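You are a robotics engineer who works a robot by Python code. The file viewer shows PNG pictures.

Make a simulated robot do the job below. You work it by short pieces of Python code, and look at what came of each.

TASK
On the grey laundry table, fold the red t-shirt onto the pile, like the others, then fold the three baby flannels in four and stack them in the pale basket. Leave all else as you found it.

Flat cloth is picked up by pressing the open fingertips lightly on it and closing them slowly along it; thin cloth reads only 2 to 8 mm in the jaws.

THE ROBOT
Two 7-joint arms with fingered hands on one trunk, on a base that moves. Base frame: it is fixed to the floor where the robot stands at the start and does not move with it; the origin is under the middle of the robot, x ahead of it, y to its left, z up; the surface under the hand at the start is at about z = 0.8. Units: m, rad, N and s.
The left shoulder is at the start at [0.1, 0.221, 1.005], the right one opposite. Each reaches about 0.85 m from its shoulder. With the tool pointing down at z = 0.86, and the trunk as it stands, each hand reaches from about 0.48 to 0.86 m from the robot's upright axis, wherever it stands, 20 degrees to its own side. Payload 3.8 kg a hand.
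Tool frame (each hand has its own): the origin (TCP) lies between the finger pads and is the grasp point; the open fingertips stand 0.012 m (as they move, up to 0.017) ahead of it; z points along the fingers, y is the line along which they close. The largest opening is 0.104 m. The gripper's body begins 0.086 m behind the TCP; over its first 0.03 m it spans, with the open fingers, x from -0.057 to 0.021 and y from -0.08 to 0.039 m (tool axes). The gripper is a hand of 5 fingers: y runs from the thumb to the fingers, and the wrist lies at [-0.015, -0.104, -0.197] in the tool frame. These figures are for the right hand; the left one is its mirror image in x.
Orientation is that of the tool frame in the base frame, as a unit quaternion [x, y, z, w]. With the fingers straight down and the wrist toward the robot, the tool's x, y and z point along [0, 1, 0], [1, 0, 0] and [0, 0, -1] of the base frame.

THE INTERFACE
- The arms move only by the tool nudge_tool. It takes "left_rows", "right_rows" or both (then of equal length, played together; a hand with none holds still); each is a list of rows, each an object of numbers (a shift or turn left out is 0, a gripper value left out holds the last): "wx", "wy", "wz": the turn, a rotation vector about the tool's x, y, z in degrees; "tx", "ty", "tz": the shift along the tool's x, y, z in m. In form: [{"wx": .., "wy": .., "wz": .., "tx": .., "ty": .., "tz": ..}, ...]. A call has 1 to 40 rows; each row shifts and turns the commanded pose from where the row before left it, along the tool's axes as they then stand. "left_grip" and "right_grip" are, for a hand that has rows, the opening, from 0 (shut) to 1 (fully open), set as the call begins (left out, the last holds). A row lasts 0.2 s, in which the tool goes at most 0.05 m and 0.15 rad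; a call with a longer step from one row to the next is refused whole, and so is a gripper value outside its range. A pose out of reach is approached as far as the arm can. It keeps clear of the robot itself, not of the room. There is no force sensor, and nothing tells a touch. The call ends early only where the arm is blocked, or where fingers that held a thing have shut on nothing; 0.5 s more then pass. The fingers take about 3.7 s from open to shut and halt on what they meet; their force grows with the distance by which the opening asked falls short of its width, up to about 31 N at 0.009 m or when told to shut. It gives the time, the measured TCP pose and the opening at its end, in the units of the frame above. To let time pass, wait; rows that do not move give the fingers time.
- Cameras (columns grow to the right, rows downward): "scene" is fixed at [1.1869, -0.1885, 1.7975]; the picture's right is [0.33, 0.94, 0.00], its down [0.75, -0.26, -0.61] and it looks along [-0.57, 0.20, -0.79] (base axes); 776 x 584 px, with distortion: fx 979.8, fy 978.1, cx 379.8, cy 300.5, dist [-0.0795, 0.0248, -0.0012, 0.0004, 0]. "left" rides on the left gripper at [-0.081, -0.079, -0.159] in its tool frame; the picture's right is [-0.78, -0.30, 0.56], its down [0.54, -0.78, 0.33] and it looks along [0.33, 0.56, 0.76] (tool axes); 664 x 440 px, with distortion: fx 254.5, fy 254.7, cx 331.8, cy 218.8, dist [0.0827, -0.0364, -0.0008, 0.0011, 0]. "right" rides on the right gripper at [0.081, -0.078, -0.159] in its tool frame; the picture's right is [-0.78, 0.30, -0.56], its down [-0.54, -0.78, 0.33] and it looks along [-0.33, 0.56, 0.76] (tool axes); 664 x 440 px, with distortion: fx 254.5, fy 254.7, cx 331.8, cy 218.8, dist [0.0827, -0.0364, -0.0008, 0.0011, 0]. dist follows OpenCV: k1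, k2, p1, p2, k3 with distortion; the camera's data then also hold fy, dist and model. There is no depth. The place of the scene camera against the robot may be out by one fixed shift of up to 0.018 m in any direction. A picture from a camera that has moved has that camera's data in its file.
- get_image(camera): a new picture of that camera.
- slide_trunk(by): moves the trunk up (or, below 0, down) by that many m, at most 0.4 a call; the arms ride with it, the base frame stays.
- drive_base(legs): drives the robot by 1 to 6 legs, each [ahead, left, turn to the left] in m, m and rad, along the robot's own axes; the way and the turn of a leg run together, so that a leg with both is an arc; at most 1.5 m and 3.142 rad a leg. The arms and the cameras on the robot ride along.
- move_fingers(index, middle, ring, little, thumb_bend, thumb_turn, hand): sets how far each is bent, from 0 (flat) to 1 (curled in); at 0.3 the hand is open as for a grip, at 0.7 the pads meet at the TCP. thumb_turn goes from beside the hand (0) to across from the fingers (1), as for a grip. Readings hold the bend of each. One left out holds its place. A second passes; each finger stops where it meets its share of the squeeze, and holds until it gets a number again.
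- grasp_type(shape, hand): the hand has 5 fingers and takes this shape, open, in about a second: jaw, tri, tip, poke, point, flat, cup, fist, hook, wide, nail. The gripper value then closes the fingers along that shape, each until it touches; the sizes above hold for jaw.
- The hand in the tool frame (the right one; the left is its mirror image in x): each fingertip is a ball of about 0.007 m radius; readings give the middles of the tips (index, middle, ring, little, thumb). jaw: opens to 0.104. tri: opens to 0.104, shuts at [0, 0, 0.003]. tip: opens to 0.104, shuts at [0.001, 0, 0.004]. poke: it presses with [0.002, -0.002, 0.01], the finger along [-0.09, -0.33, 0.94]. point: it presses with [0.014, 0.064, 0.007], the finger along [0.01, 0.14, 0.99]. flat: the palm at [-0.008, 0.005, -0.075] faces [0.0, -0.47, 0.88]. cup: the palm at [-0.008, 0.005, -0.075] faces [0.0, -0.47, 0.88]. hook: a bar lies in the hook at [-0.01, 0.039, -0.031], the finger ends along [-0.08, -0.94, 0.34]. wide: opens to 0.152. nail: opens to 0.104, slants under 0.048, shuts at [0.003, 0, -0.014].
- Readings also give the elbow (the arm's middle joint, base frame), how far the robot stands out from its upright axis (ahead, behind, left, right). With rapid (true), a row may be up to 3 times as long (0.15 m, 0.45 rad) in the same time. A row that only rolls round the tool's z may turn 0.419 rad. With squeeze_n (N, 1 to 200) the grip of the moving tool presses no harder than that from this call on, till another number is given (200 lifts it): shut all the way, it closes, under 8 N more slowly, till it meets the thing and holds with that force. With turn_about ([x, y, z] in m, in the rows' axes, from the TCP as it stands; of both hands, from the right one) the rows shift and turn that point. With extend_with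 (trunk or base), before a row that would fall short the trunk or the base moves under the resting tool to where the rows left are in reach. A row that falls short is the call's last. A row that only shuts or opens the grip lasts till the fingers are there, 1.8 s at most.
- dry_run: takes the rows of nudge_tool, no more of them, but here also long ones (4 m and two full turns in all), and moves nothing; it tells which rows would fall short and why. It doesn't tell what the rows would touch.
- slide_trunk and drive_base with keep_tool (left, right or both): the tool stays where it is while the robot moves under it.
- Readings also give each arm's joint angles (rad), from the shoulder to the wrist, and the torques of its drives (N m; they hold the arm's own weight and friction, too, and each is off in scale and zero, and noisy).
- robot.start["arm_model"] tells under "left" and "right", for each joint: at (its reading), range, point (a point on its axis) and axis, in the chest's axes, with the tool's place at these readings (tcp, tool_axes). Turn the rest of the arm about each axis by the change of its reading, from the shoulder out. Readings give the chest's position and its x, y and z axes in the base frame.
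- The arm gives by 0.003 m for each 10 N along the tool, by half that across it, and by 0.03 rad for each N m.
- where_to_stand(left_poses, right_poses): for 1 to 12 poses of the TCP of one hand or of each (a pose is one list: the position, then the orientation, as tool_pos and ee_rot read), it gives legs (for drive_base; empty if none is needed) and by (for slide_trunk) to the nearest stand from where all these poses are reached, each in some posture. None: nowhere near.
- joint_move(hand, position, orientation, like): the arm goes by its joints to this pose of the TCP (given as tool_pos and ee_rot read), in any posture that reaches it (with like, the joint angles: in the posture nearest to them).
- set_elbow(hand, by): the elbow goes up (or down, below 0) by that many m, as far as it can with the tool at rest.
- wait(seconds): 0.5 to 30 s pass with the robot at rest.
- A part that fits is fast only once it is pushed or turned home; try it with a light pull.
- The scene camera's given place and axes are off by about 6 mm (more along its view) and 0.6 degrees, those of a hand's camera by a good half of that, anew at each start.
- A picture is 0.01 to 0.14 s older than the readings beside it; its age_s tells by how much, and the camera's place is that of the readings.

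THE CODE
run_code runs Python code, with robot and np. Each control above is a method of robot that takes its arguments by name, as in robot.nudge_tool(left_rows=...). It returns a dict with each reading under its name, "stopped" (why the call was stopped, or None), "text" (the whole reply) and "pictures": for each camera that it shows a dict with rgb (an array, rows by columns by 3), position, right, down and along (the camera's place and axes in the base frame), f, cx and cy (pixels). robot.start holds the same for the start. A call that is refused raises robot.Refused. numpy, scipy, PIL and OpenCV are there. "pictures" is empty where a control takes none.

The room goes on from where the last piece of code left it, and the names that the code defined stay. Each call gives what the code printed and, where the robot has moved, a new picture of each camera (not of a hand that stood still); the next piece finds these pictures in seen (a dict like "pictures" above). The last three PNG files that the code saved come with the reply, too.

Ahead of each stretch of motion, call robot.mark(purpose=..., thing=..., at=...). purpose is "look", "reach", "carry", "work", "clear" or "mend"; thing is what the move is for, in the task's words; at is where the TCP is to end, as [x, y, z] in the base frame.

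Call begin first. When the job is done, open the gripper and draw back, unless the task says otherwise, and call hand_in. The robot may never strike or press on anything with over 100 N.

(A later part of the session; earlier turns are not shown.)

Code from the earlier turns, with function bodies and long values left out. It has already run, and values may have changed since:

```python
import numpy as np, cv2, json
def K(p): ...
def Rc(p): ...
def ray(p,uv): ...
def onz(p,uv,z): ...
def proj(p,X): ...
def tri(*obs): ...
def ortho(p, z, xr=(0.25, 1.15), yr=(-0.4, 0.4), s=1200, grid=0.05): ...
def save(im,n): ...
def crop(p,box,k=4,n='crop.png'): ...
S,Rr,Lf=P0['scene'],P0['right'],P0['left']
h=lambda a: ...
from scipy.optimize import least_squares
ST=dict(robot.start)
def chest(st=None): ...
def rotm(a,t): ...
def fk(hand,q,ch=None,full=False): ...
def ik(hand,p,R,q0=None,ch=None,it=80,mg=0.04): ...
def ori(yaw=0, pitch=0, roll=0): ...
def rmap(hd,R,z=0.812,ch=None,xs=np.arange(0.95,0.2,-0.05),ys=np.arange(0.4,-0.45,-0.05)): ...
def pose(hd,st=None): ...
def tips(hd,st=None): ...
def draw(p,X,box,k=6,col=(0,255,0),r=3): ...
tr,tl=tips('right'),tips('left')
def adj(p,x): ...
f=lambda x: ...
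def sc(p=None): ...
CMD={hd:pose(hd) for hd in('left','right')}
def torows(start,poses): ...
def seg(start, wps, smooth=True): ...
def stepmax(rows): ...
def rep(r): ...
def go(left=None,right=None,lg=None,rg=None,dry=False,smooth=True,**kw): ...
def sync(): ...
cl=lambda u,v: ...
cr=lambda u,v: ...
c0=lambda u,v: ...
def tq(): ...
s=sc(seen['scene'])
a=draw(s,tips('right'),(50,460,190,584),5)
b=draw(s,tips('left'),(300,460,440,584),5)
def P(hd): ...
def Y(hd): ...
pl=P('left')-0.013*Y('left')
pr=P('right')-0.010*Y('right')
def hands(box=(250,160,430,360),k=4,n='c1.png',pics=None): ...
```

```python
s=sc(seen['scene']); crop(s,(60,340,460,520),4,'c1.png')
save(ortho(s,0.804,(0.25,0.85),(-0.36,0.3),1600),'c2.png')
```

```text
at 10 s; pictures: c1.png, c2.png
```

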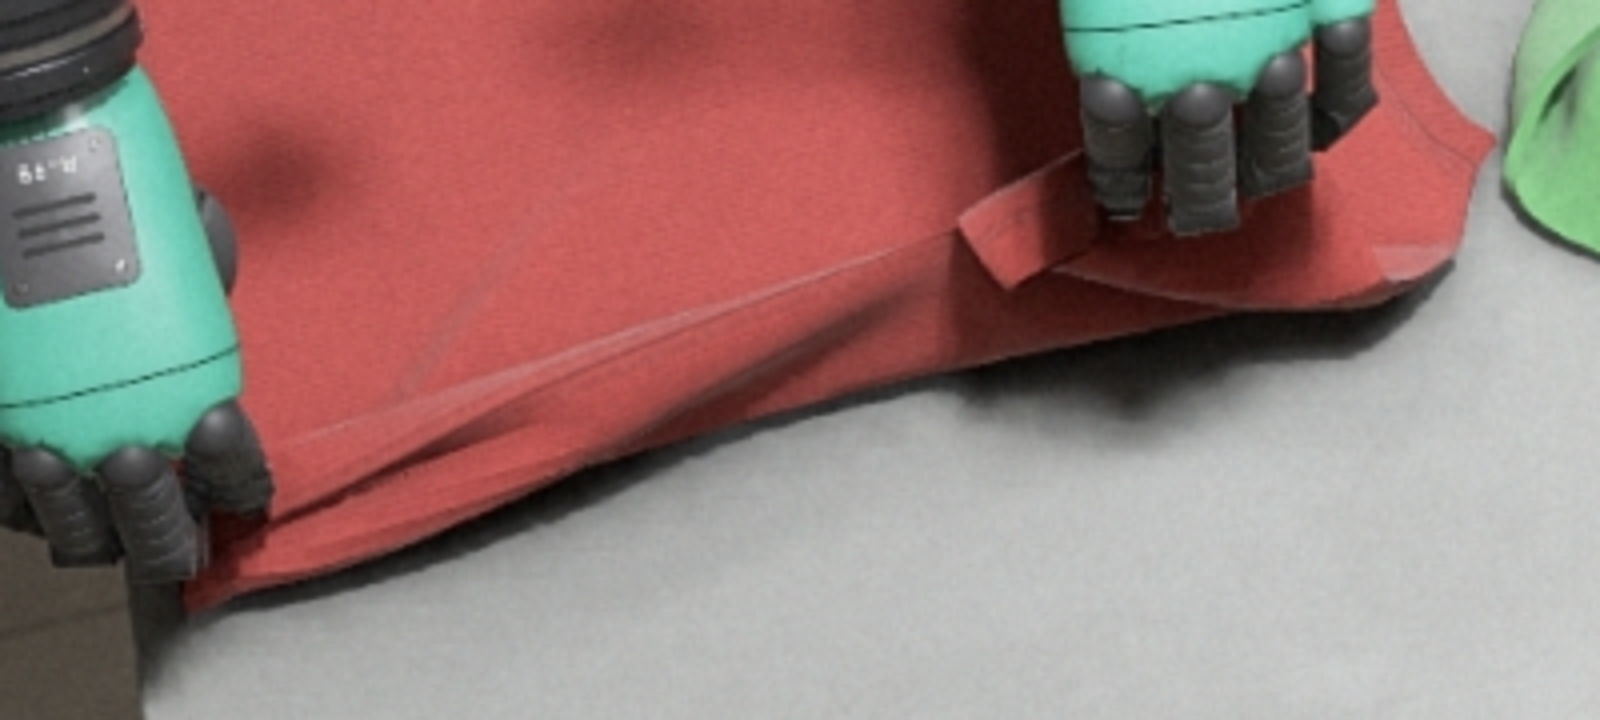

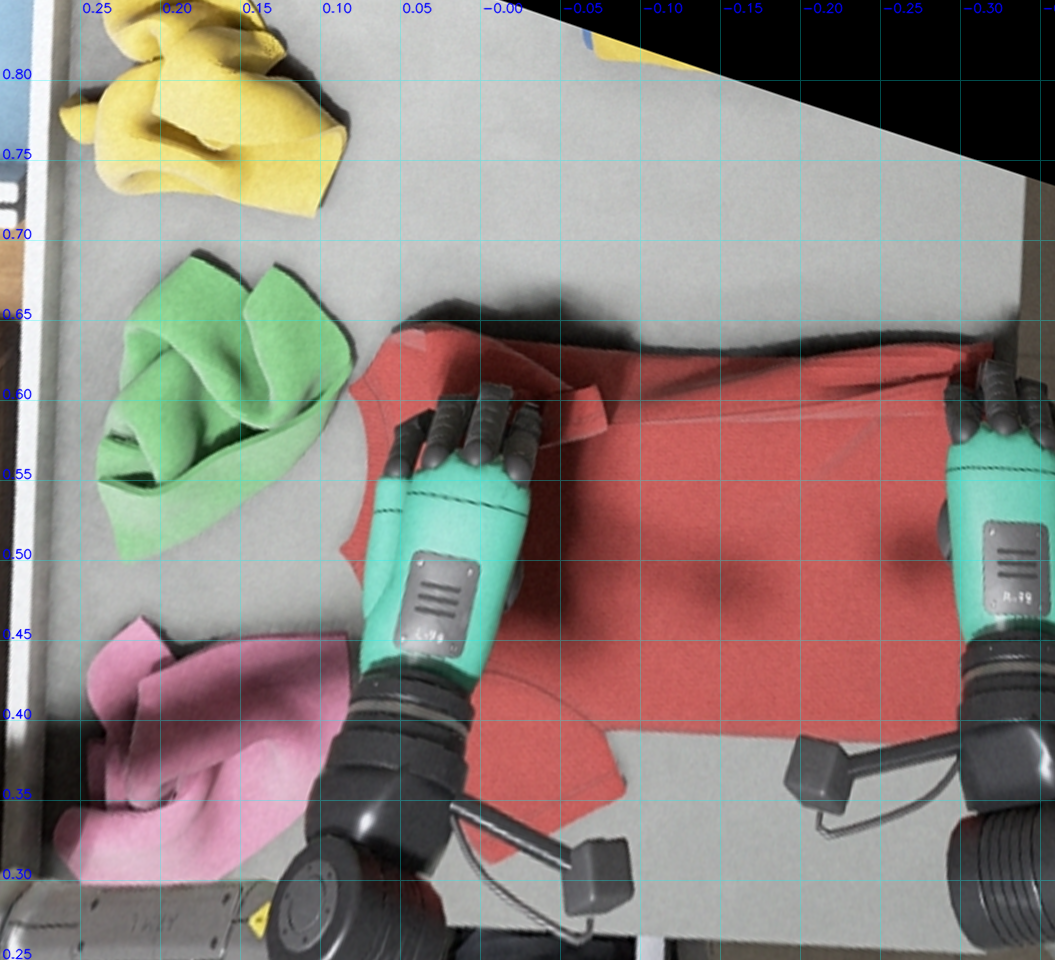

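```python
r=go(left=[([0.59,-0.030,0.876],ori(-2),3),([0.56,-0.028,0.848],ori(5),3),([0.546,-0.027,0.828],ori(8),3)],
     right=[([0.603,-0.293,0.842],None,3),([0.590,-0.293,0.833],None,3),([0.583,-0.292,0.825],None,3)])
hands()
s=sc(seen['scene']); save(ortho(s,0.806,(0.25,0.85),(-0.36,0.3),1600),'c2.png')
```

```text
t 12.6 stopped None base [-0.0005, 0.0031, -0.005]
  left [ 0.5452 -0.0275  0.8273] dev mm [-0.8 -0.5 -0.7] deg [ 0.  -0.2  0.1] w 0.0 [0.69, 0.71, 0.72, 0.72, 0.7, 1.0]
  right [ 0.5832 -0.2917  0.8255] dev mm [0.2 0.3 0.5] deg [0.  0.  0.1] w 0.0 [0.71, 0.71, 0.72, 0.72, 0.71, 1.0]
at 13 s; pictures: scene, right, left, c1.png, c2.png
```

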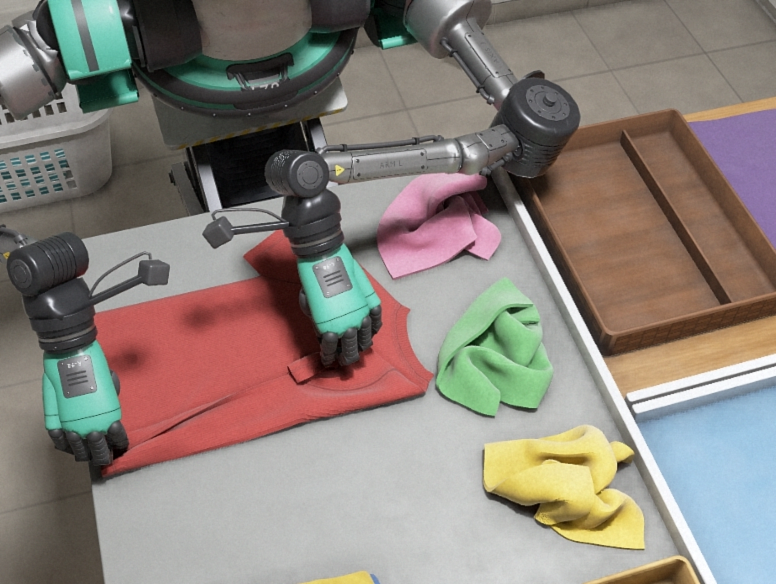

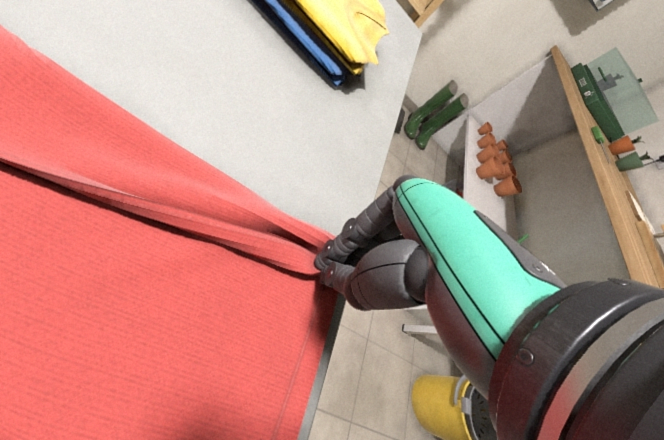

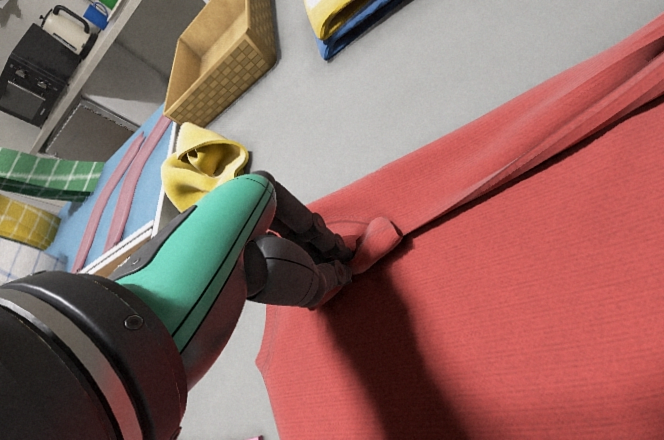

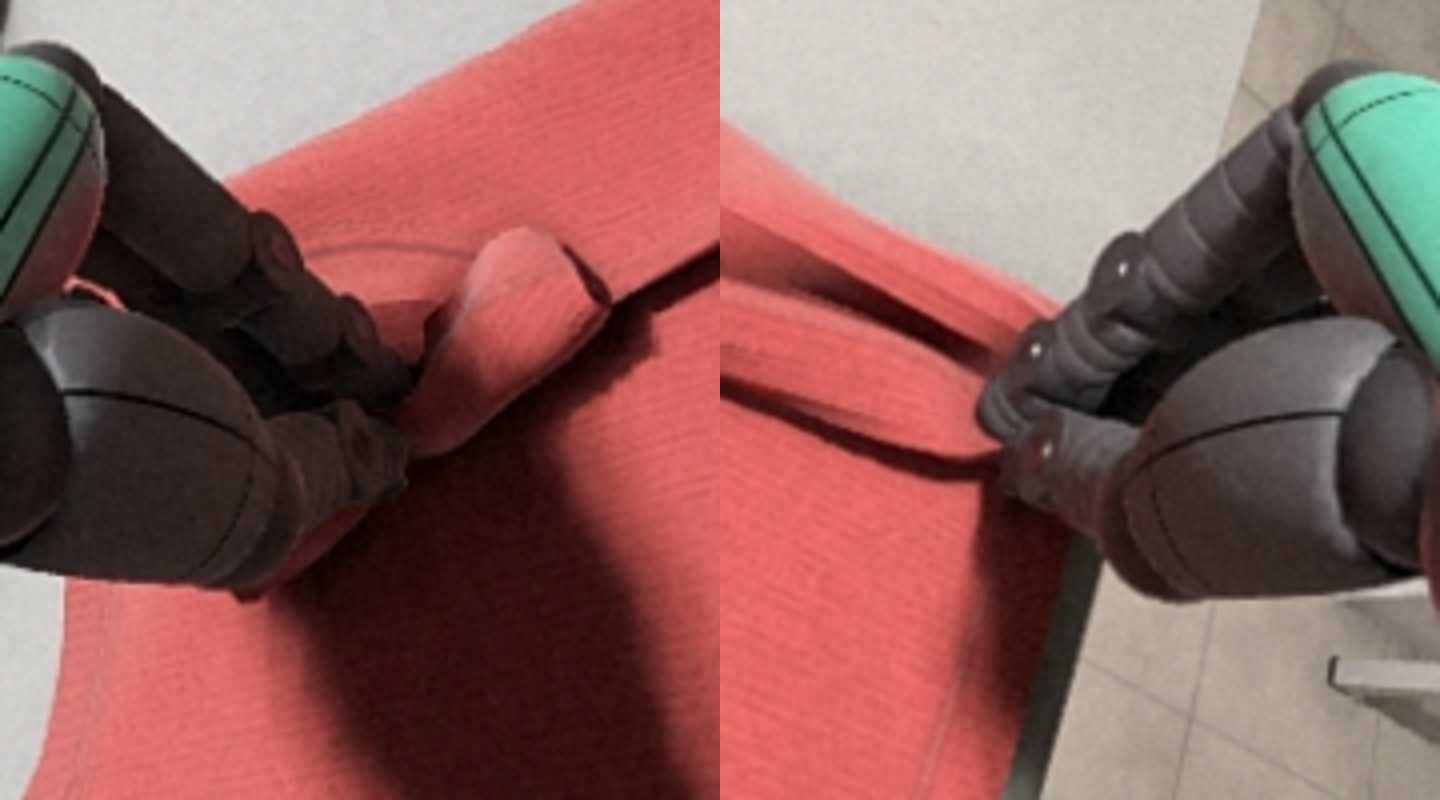

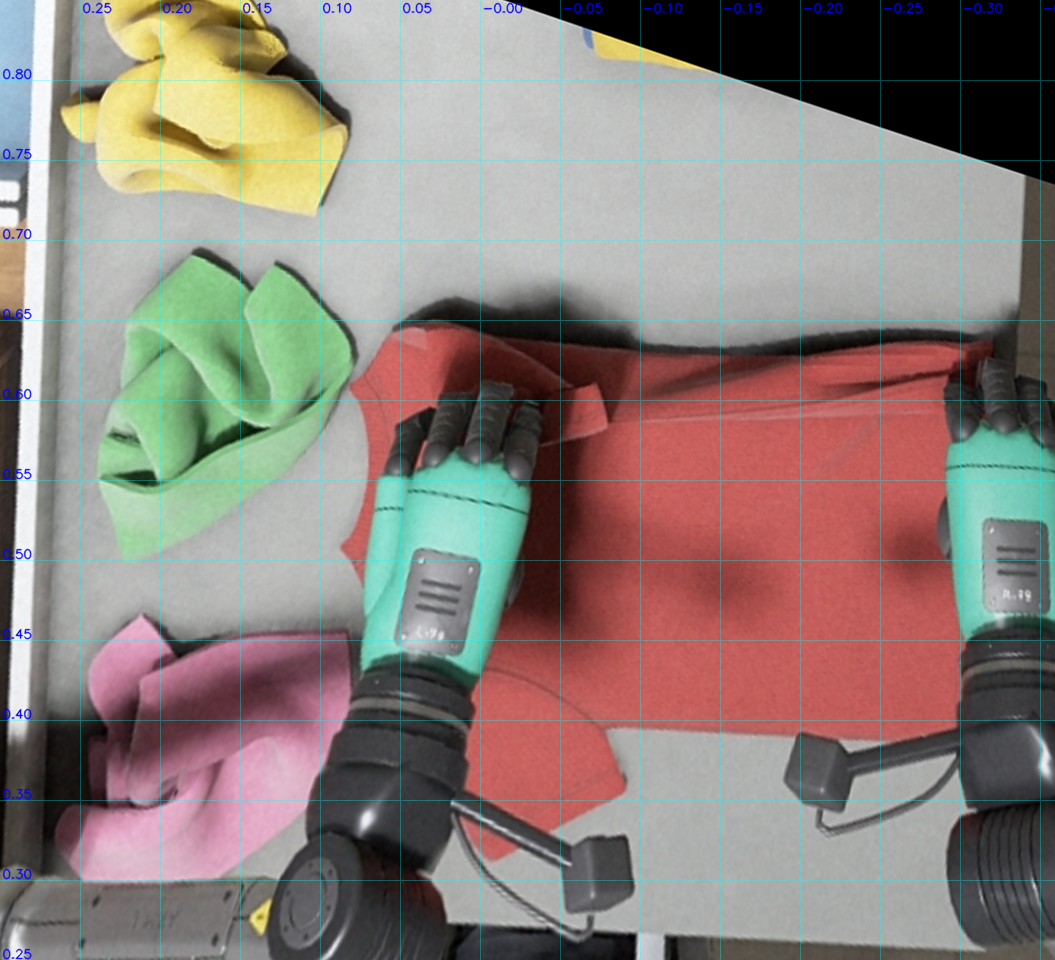

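```python
print(ST['chest position'],ST['trunk travel left (down, up)'],ST['left_elbow'],ST['right_elbow'])
ZC=0.803
cor=[(h((221,1063)),onz(Rr,h((713,461)),ZC)[0]),(h((629,1023)),onz(Rr,h((525,266)),ZC)[0]),(h((805,1069)),onz(Rr,h((466,152)),ZC)[0]),(h((805,1069)),onz(Lf,h((932,58)),ZC)[0]),
(h((641,960)),onz(Rr,h((485,279)),ZC)[0]),(h((872,739)),onz(Lf,h((930,299)),ZC)[0]),(h((823,612)),onz(Lf,h((1025,415)),ZC)[0]),
(h((524,548)),onz(Rr,h((54,737)),ZC)[0]),(h((490,511)),onz(Rr,h((29,853)),ZC)[0]),(h((854,863)),onz(Lf,h((925,193)),ZC)[0]),(h((729,532)),onz(Lf,h((1228,501)),ZC)[0])]
cor+=[((90+578/7-.5,270+535/7-.5),tr[0]),((90+342/7-.5,270+590/7-.5),tr[2]),((490+(1137-770)/7-.5,110+630/7-.5),tl[0]),((490+(880-770)/7-.5,110+130/7-.5),tl[4])]
UV=np.array([c[0] for c in cor]); XX=np.array([c[1] for c in cor])
SX=least_squares(f,np.zeros(6)).x; print(SX.round(4)); print((proj(adj(S,SX),XX)-UV).round(1).T)
def top(z=0.805,xr=(0.25,0.85),yr=(-0.36,0.3),s_=1600,n='top.png',grid=0.05):
    s=sc(); save(ortho(s,z,xr,yr,s_,grid),n); return s
s=top(0.804); crop(s,(60,300,460,500),4,'c1.png');
```

```text
[0.0624, -0.0001, 1.0184] [-0.103, 0.353] [0.3802, 0.287, 0.9459] [0.213, -0.4889, 0.968]
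[-0.0119  0.0043  0.0063 -0.0035 -0.0163  0.0037]
[[ 3.7 -0.5 -1.6  1.  -1.6  0.9  0.8 -0.3 -2.1  0.2  1.   1.   1.4 -2.1
  -2.3]
 [-2.   1.8  3.5  1.   2.6 -0.4 -1.   1.1  1.7  2.   0.7 -4.  -3.2 -2.5
  -1. ]]
at 13 s; pictures: top.png, c1.png
```

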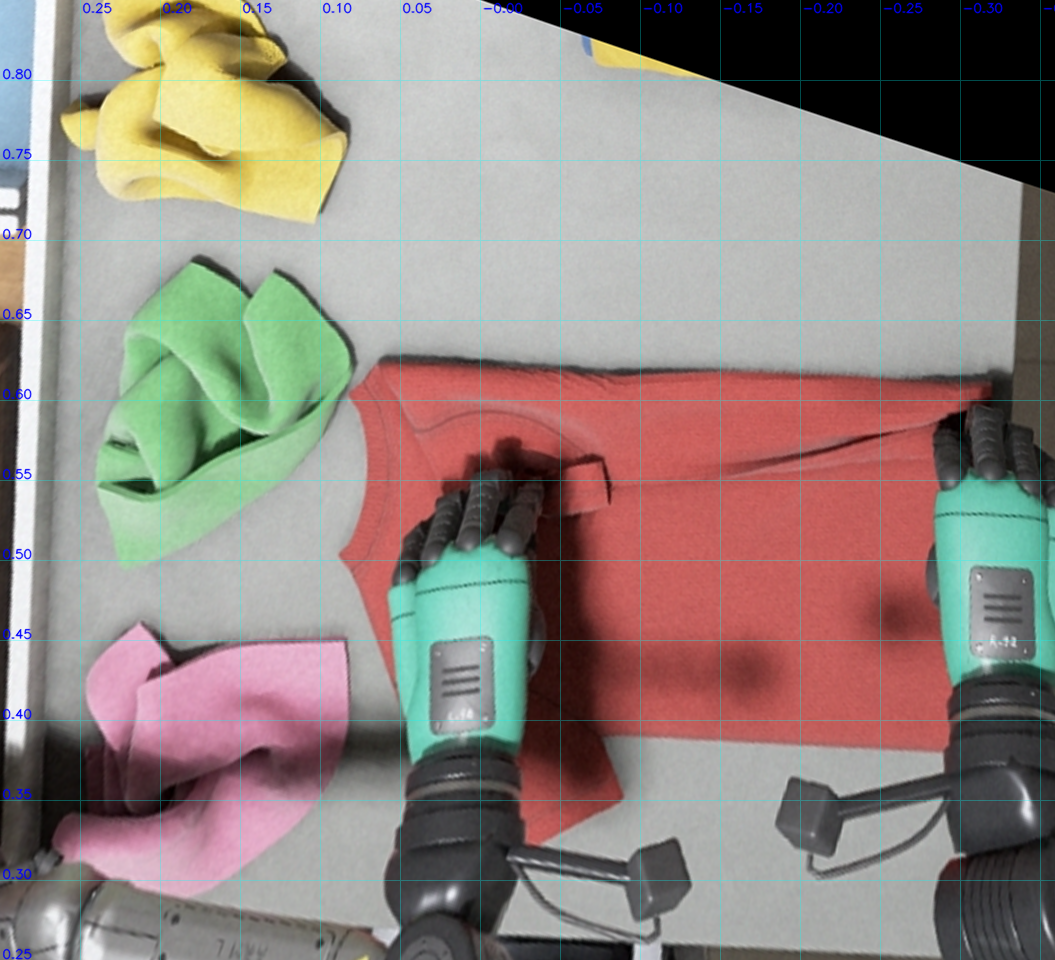

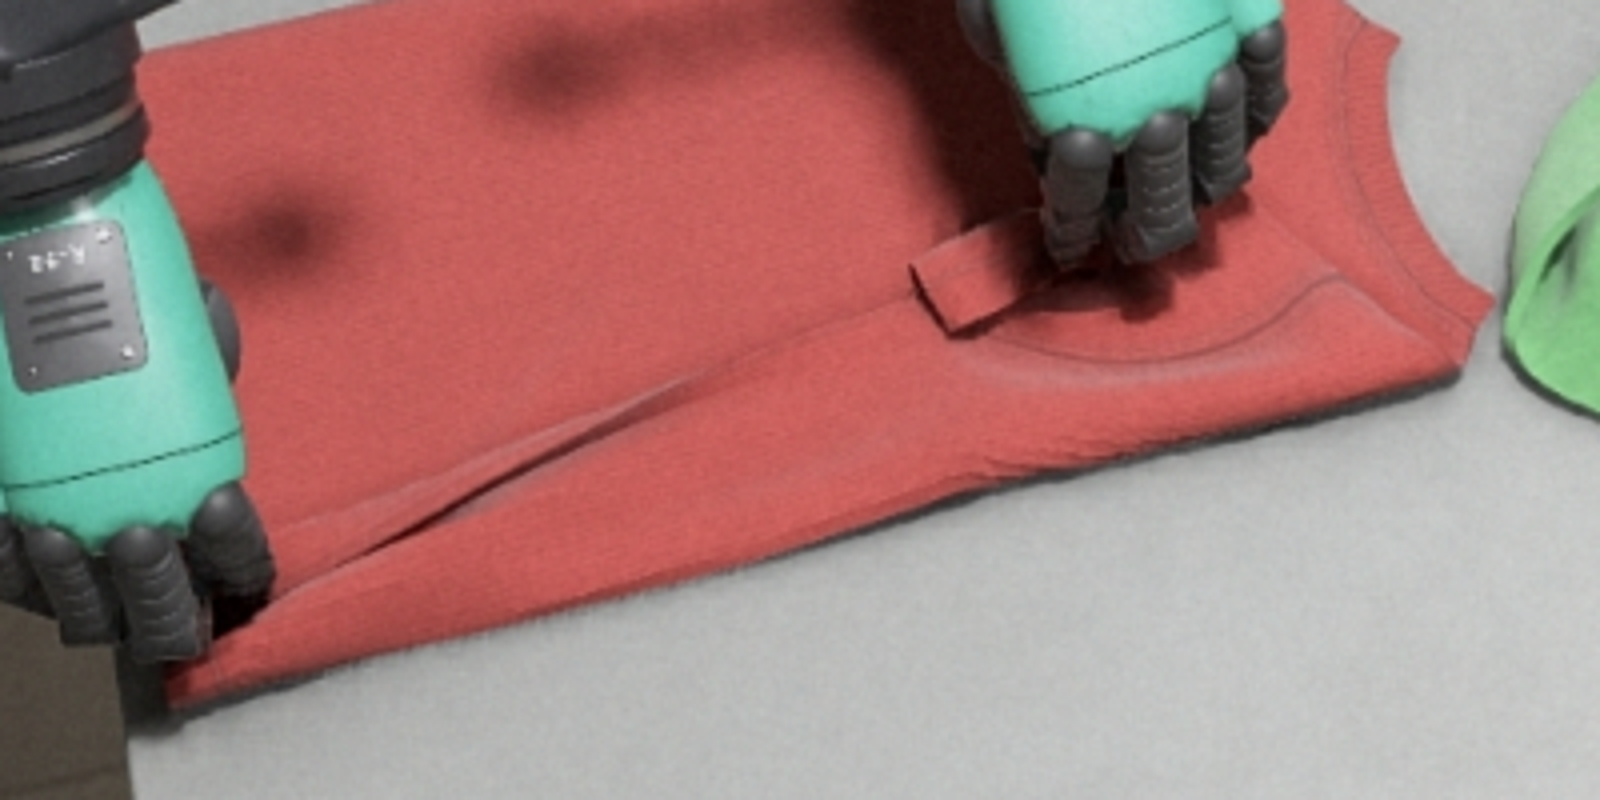

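```python
robot.mark(purpose='clear',thing='red t-shirt, far flap',at=[0.51,-0.03,0.828])
r=go(left=[([0.528,-0.029,0.825],None,5),([0.508,-0.032,0.826],None,3)],right=[([0.567,-0.291,0.825],None,5),([0.548,-0.290,0.826],None,3)],lg=0.3,rg=0.27,smooth=False)
s=top(0.804); crop(s,(60,280,460,500),4,'c2.png'); hands()
```

```text
t 14.7 stopped None base [-0.0005, 0.0031, -0.005]
  left [ 0.5074 -0.0324  0.8251] dev mm [-0.6 -0.4 -0.9] deg [ 0.  -0.2  0.1] w 0.0321 [0.58, 0.58, 0.58, 0.58, 0.58, 1.0]
  right [ 0.5482 -0.2901  0.8257] dev mm [ 0.2 -0.1 -0.3] deg [0.  0.  0.1] w 0.0286 [0.59, 0.59, 0.6, 0.59, 0.59, 1.0]
at 15 s; pictures: scene, right, left, top.png, c2.png, c1.png
```

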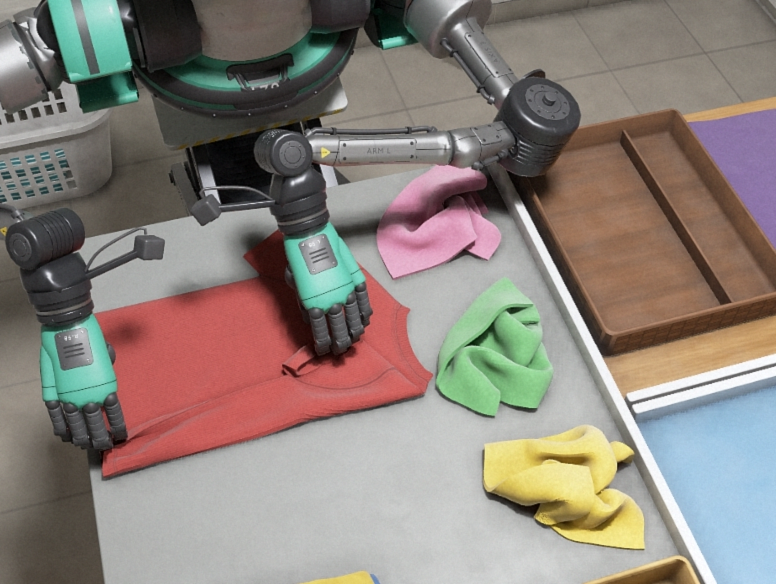

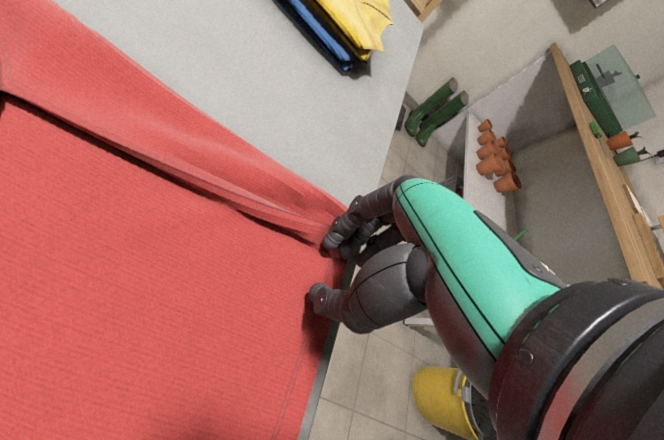

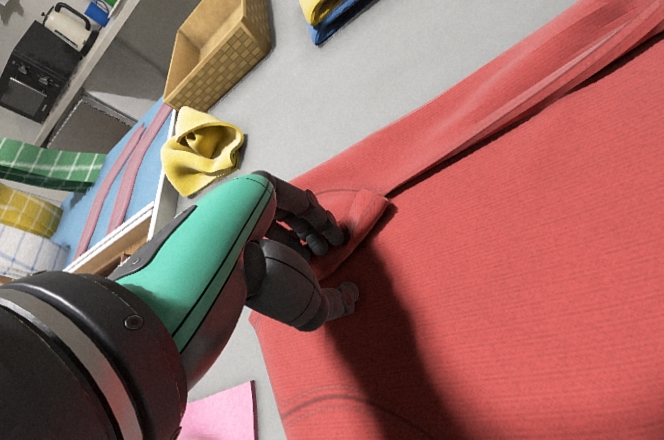

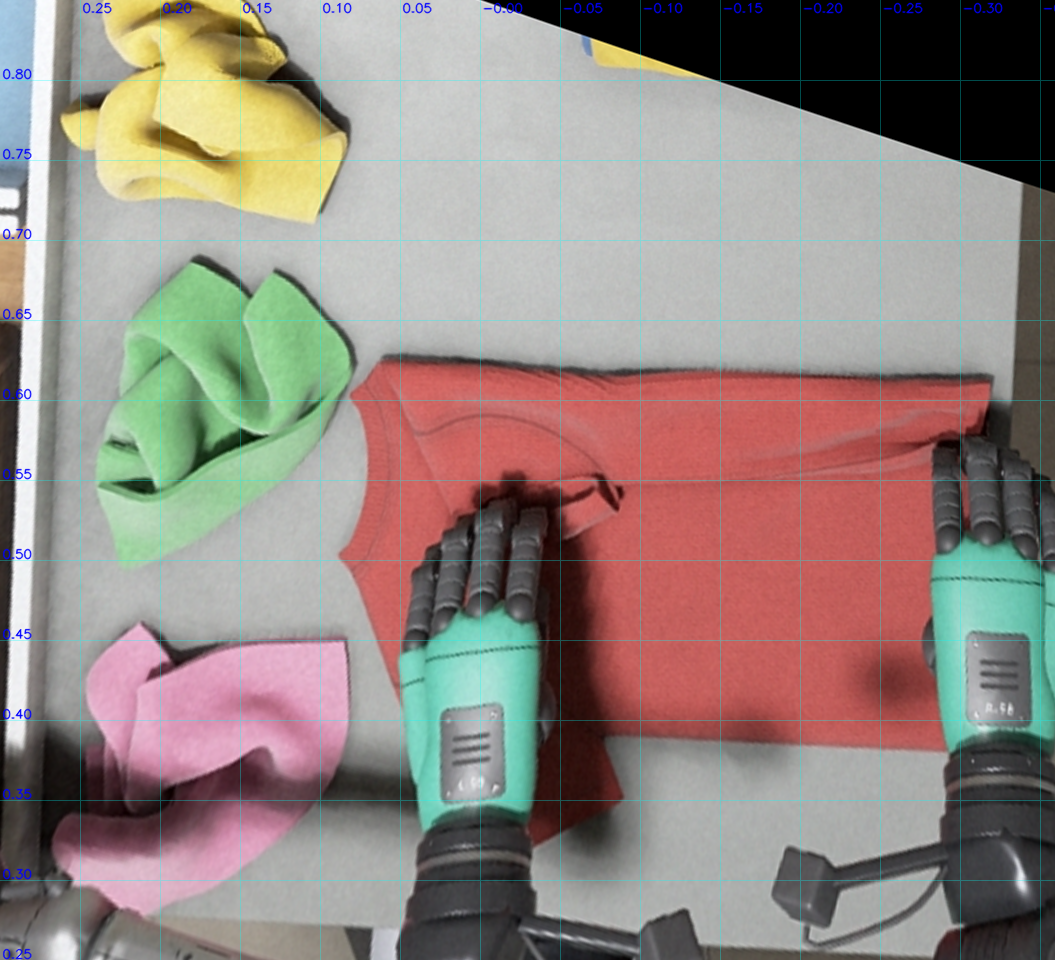

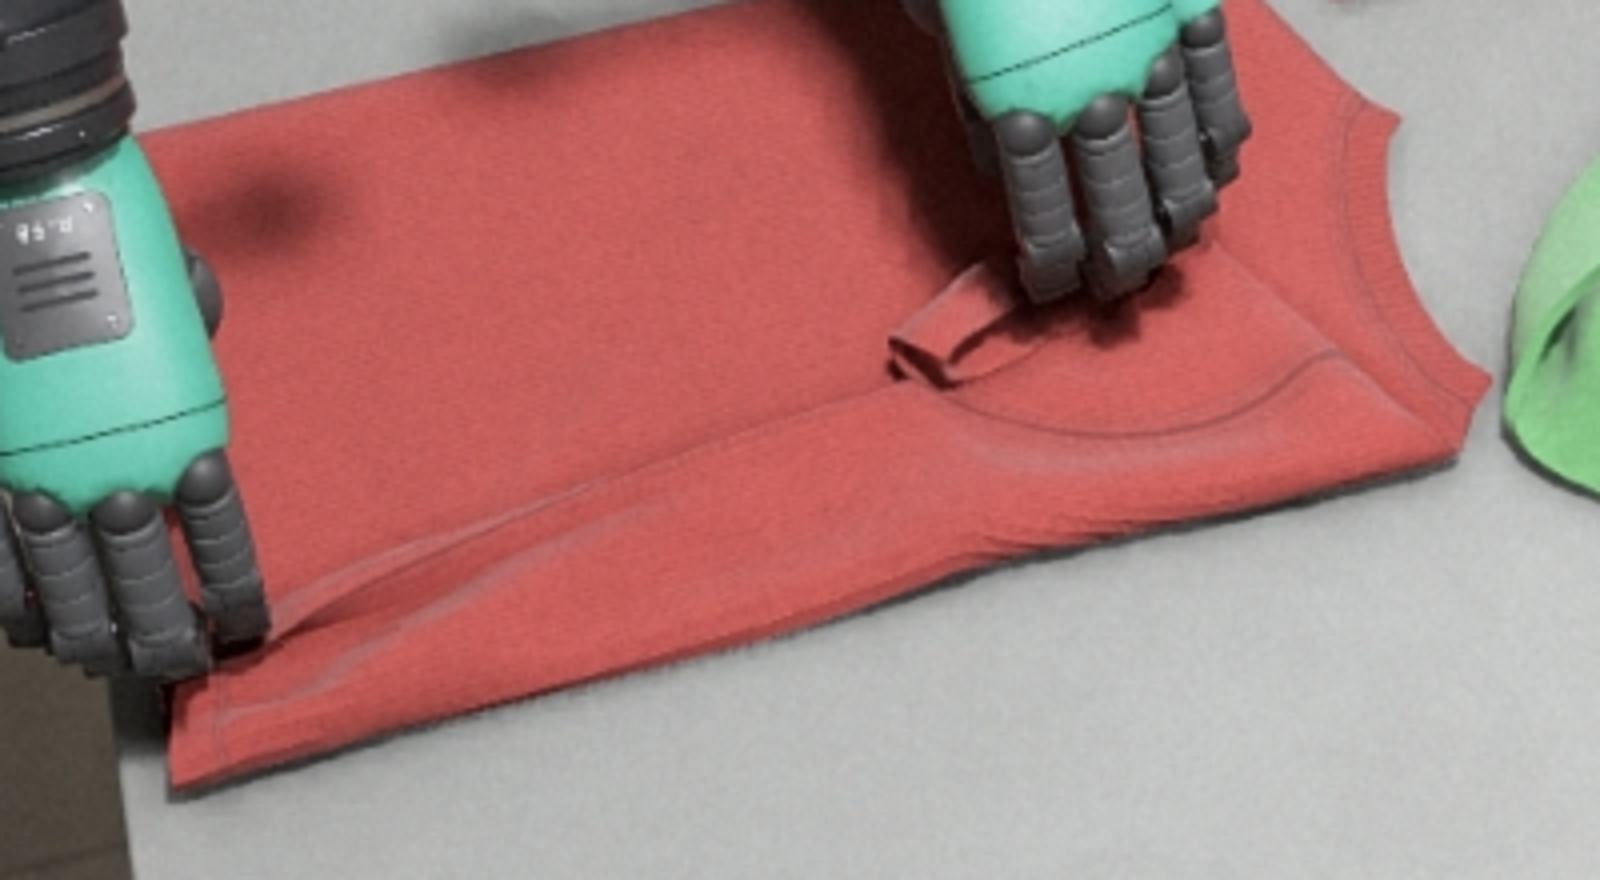

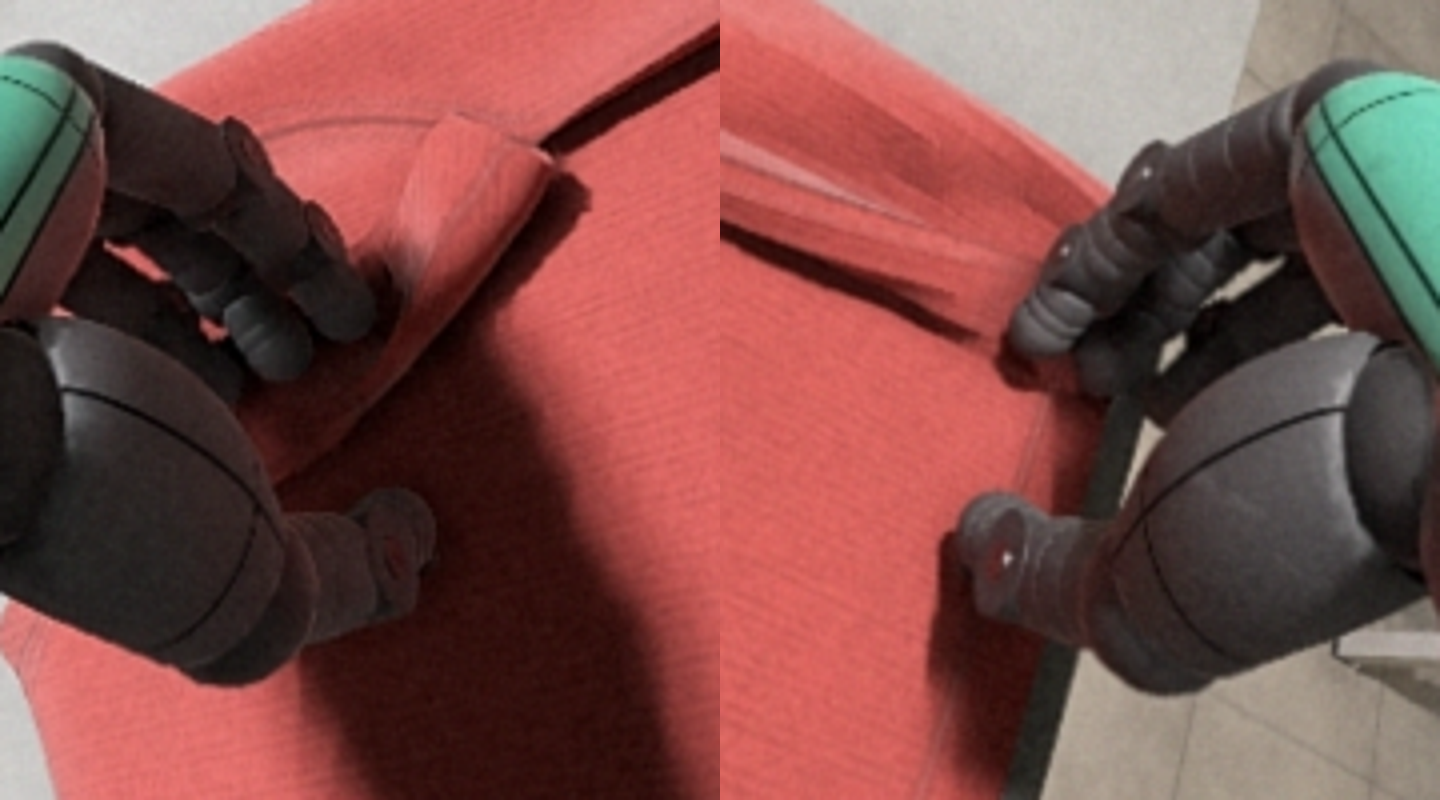

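```python
Lw=[([0.485,-0.045,0.823],ori(12),3),([0.462,-0.058,0.824],None,3),([0.455,-0.06,0.85],None,3)]
Rw=[([0.530,-0.289,0.823],None,3),([0.518,-0.288,0.826],None,3),([0.515,-0.288,0.85],None,3)]
d=go(left=Lw,right=Rw,dry=True)
if 'every row is in reach' in d['text']:
    r=go(left=Lw,right=Rw)
    print(ST['left_elbow'],ST['chest position'])
    s=top(0.804); crop(s,(60,240,460,500),4,'c2.png'); hands()
```

```text
{'left_rows': array([0.012, 0.023]), 'right_rows': array([0.011, 0.   ])}
every row is in reach
left fingertips at the last pose, as now bent (base frame): [[0.478, -0.061, 0.846], [0.475, -0.044, 0.846], [0.471, -0.028, 0.85], [0.47, -0.013, 0.862], [0.432, -0.065, 0.847]]
right fingertips at the last pose, as now bent (base frame): [[0.536, -0.283, 0.846], [0.536, -0.3, 0.847], [0.535, -0.317, 0.85], [0.537, -0.332, 0.862], [0.493, -0.287, 0.847]]
t 17.0 stopped None base [-0.0005, 0.0031, -0.005]
  left [ 0.4541 -0.0601  0.8488] dev mm [-0.9 -0.1 -1.2] deg [ 0.  -0.3 -0.4] w 0.0321 [0.58, 0.58, 0.58, 0.58, 0.58, 1.0]
  right [ 0.5151 -0.2877  0.8498] dev mm [ 0.1  0.3 -0.2] deg [ 0.2 -0.   0.1] w 0.0286 [0.59, 0.59, 0.6, 0.59, 0.59, 1.0]
[0.391, 0.2591, 1.02] [0.0632, -0.0, 1.0172]
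at 17 s; pictures: scene, right, left, top.png, c2.png, c1.png
```

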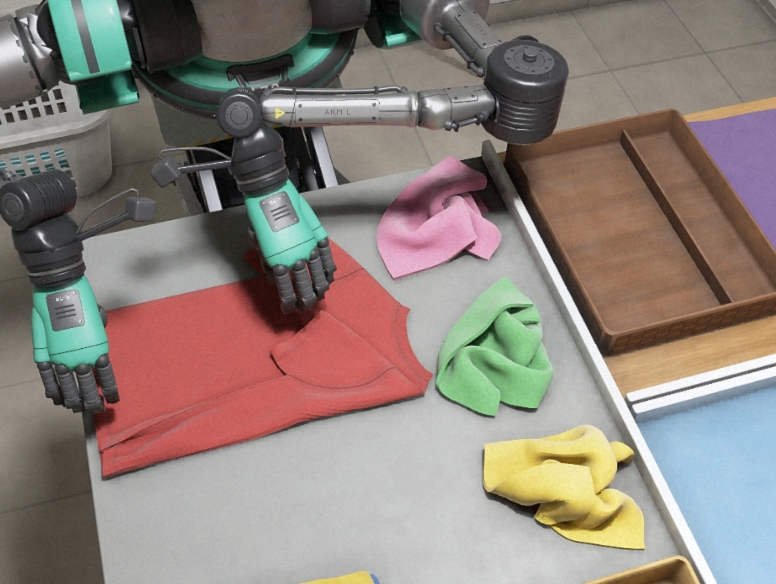

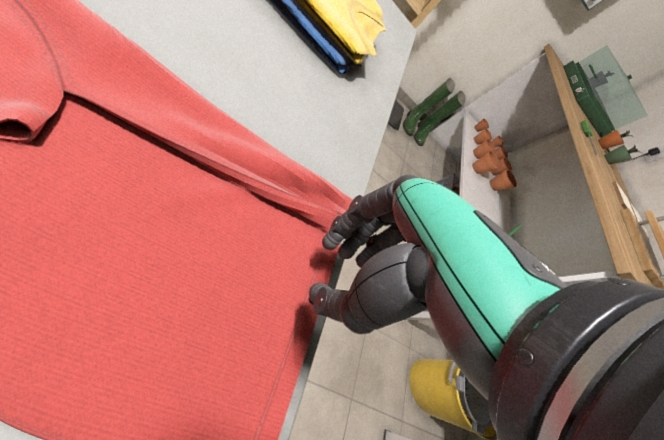

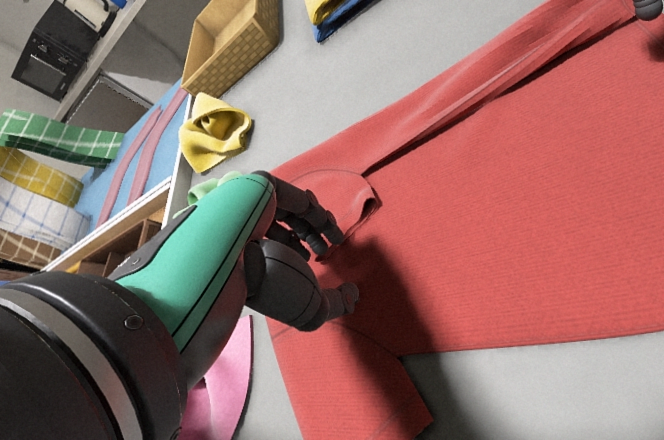

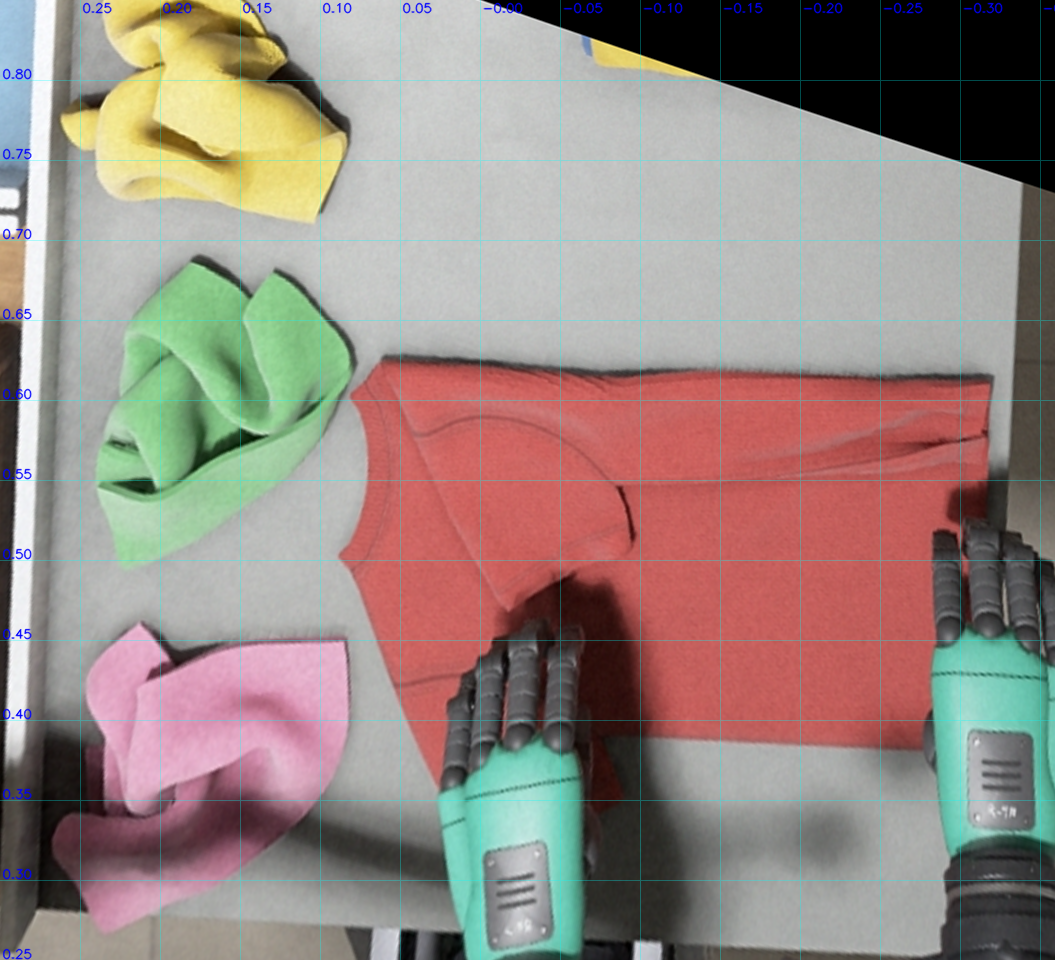

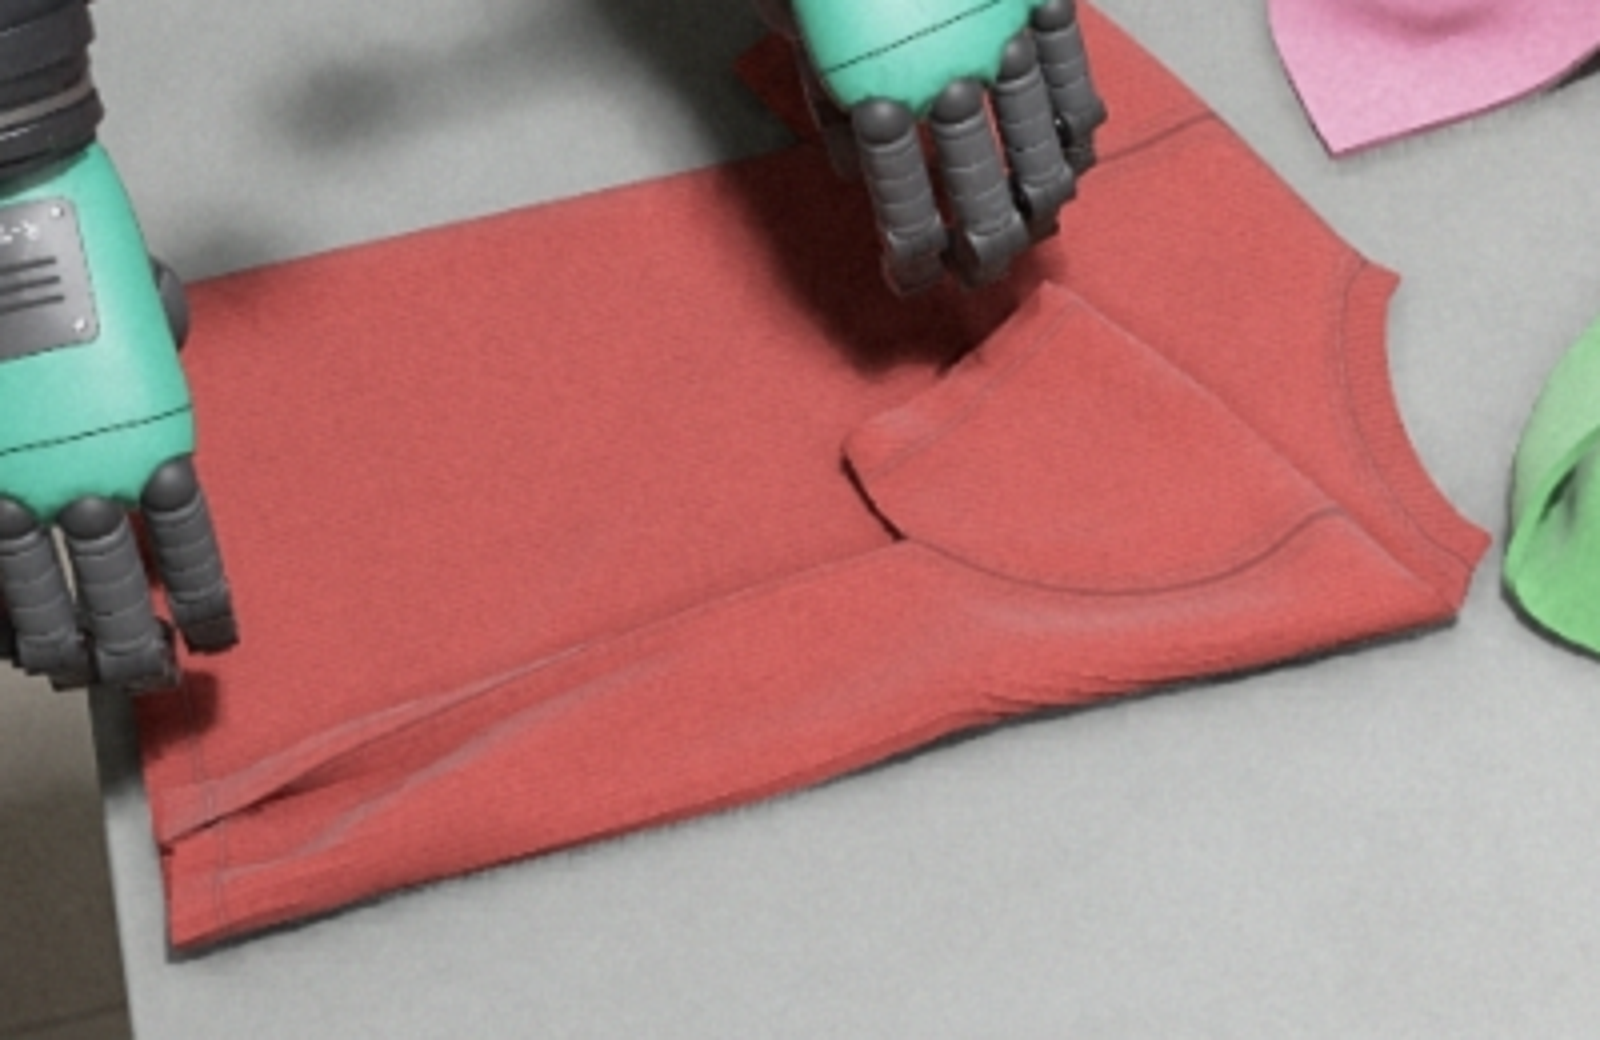

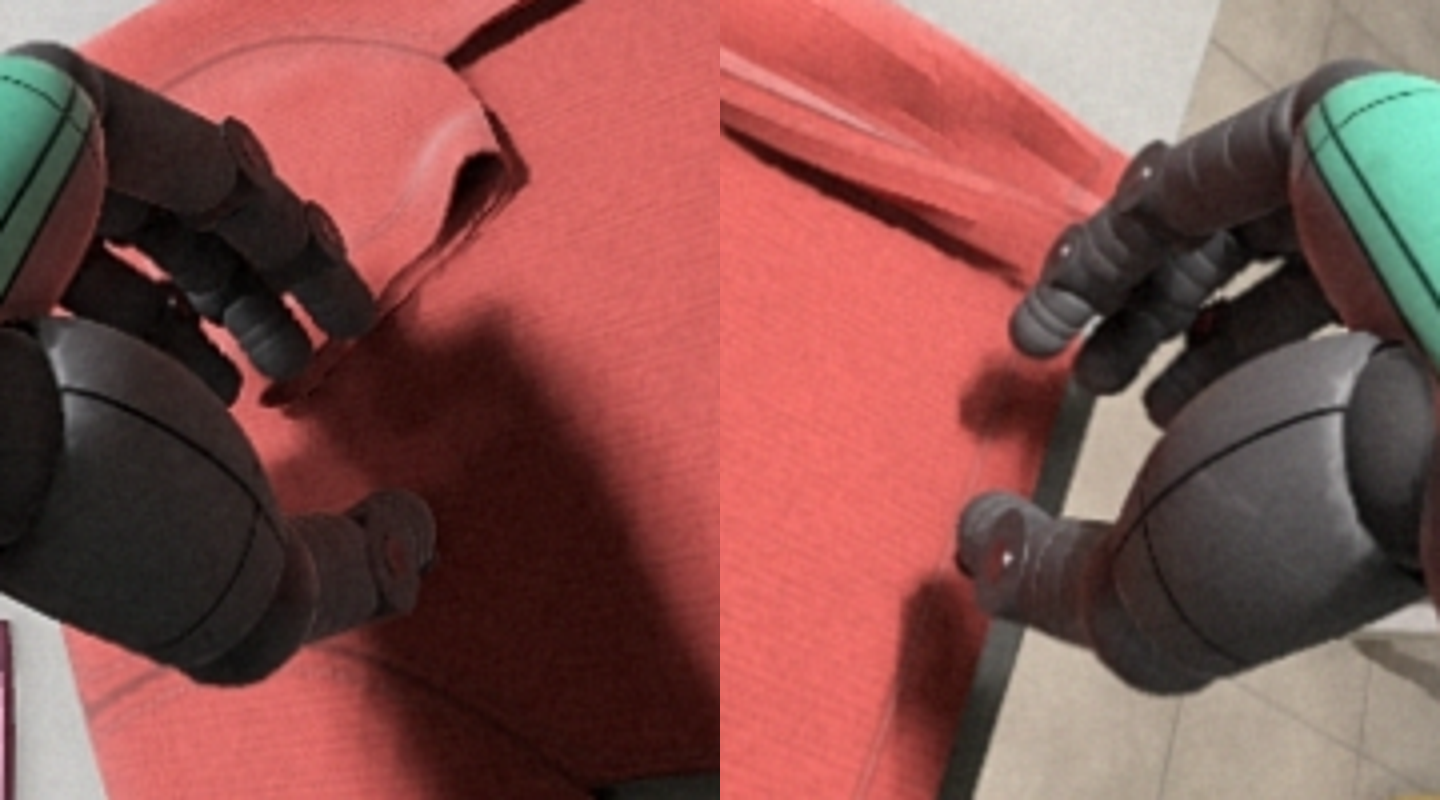

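```python
robot.mark(purpose='reach',thing='red t-shirt, near sleeve and near hem corner',at=[0.35,-0.034,0.815])
def drive(legs,**kw):
    r=robot.drive_base(legs=legs,**kw); ST.update({k:v for k,v in r.items() if k!='pictures'}); sync(); rep(r)
    if r['stopped']: print(r['text'][:700])
    return r
r=drive([[-0.13,0,0]])
pl_=robot.get_image(camera='left')['pictures']['left']; pr_=robot.get_image(camera='right')['pictures']['right']
save(np.hstack([ortho(p,0.803,(0.24,0.56),(-0.36,0.1),1500) for p in (pl_,pr_)]),'c3.png')
s=top(0.803)
```

```text
t 18.6 stopped None base [-0.1306, 0.0044, -0.004]
  left [ 0.3239 -0.0609  0.8503] dev mm [0. 0. 0.] deg [0. 0. 0.] w 0.0321 [0.58, 0.58, 0.58, 0.58, 0.58, 1.0]
  right [ 0.3839 -0.2884  0.8507] dev mm [0. 0. 0.] deg [0. 0. 0.] w 0.0286 [0.59, 0.59, 0.6, 0.59, 0.59, 1.0]
at 19 s; pictures: scene, right, left, c3.png, top.png
```

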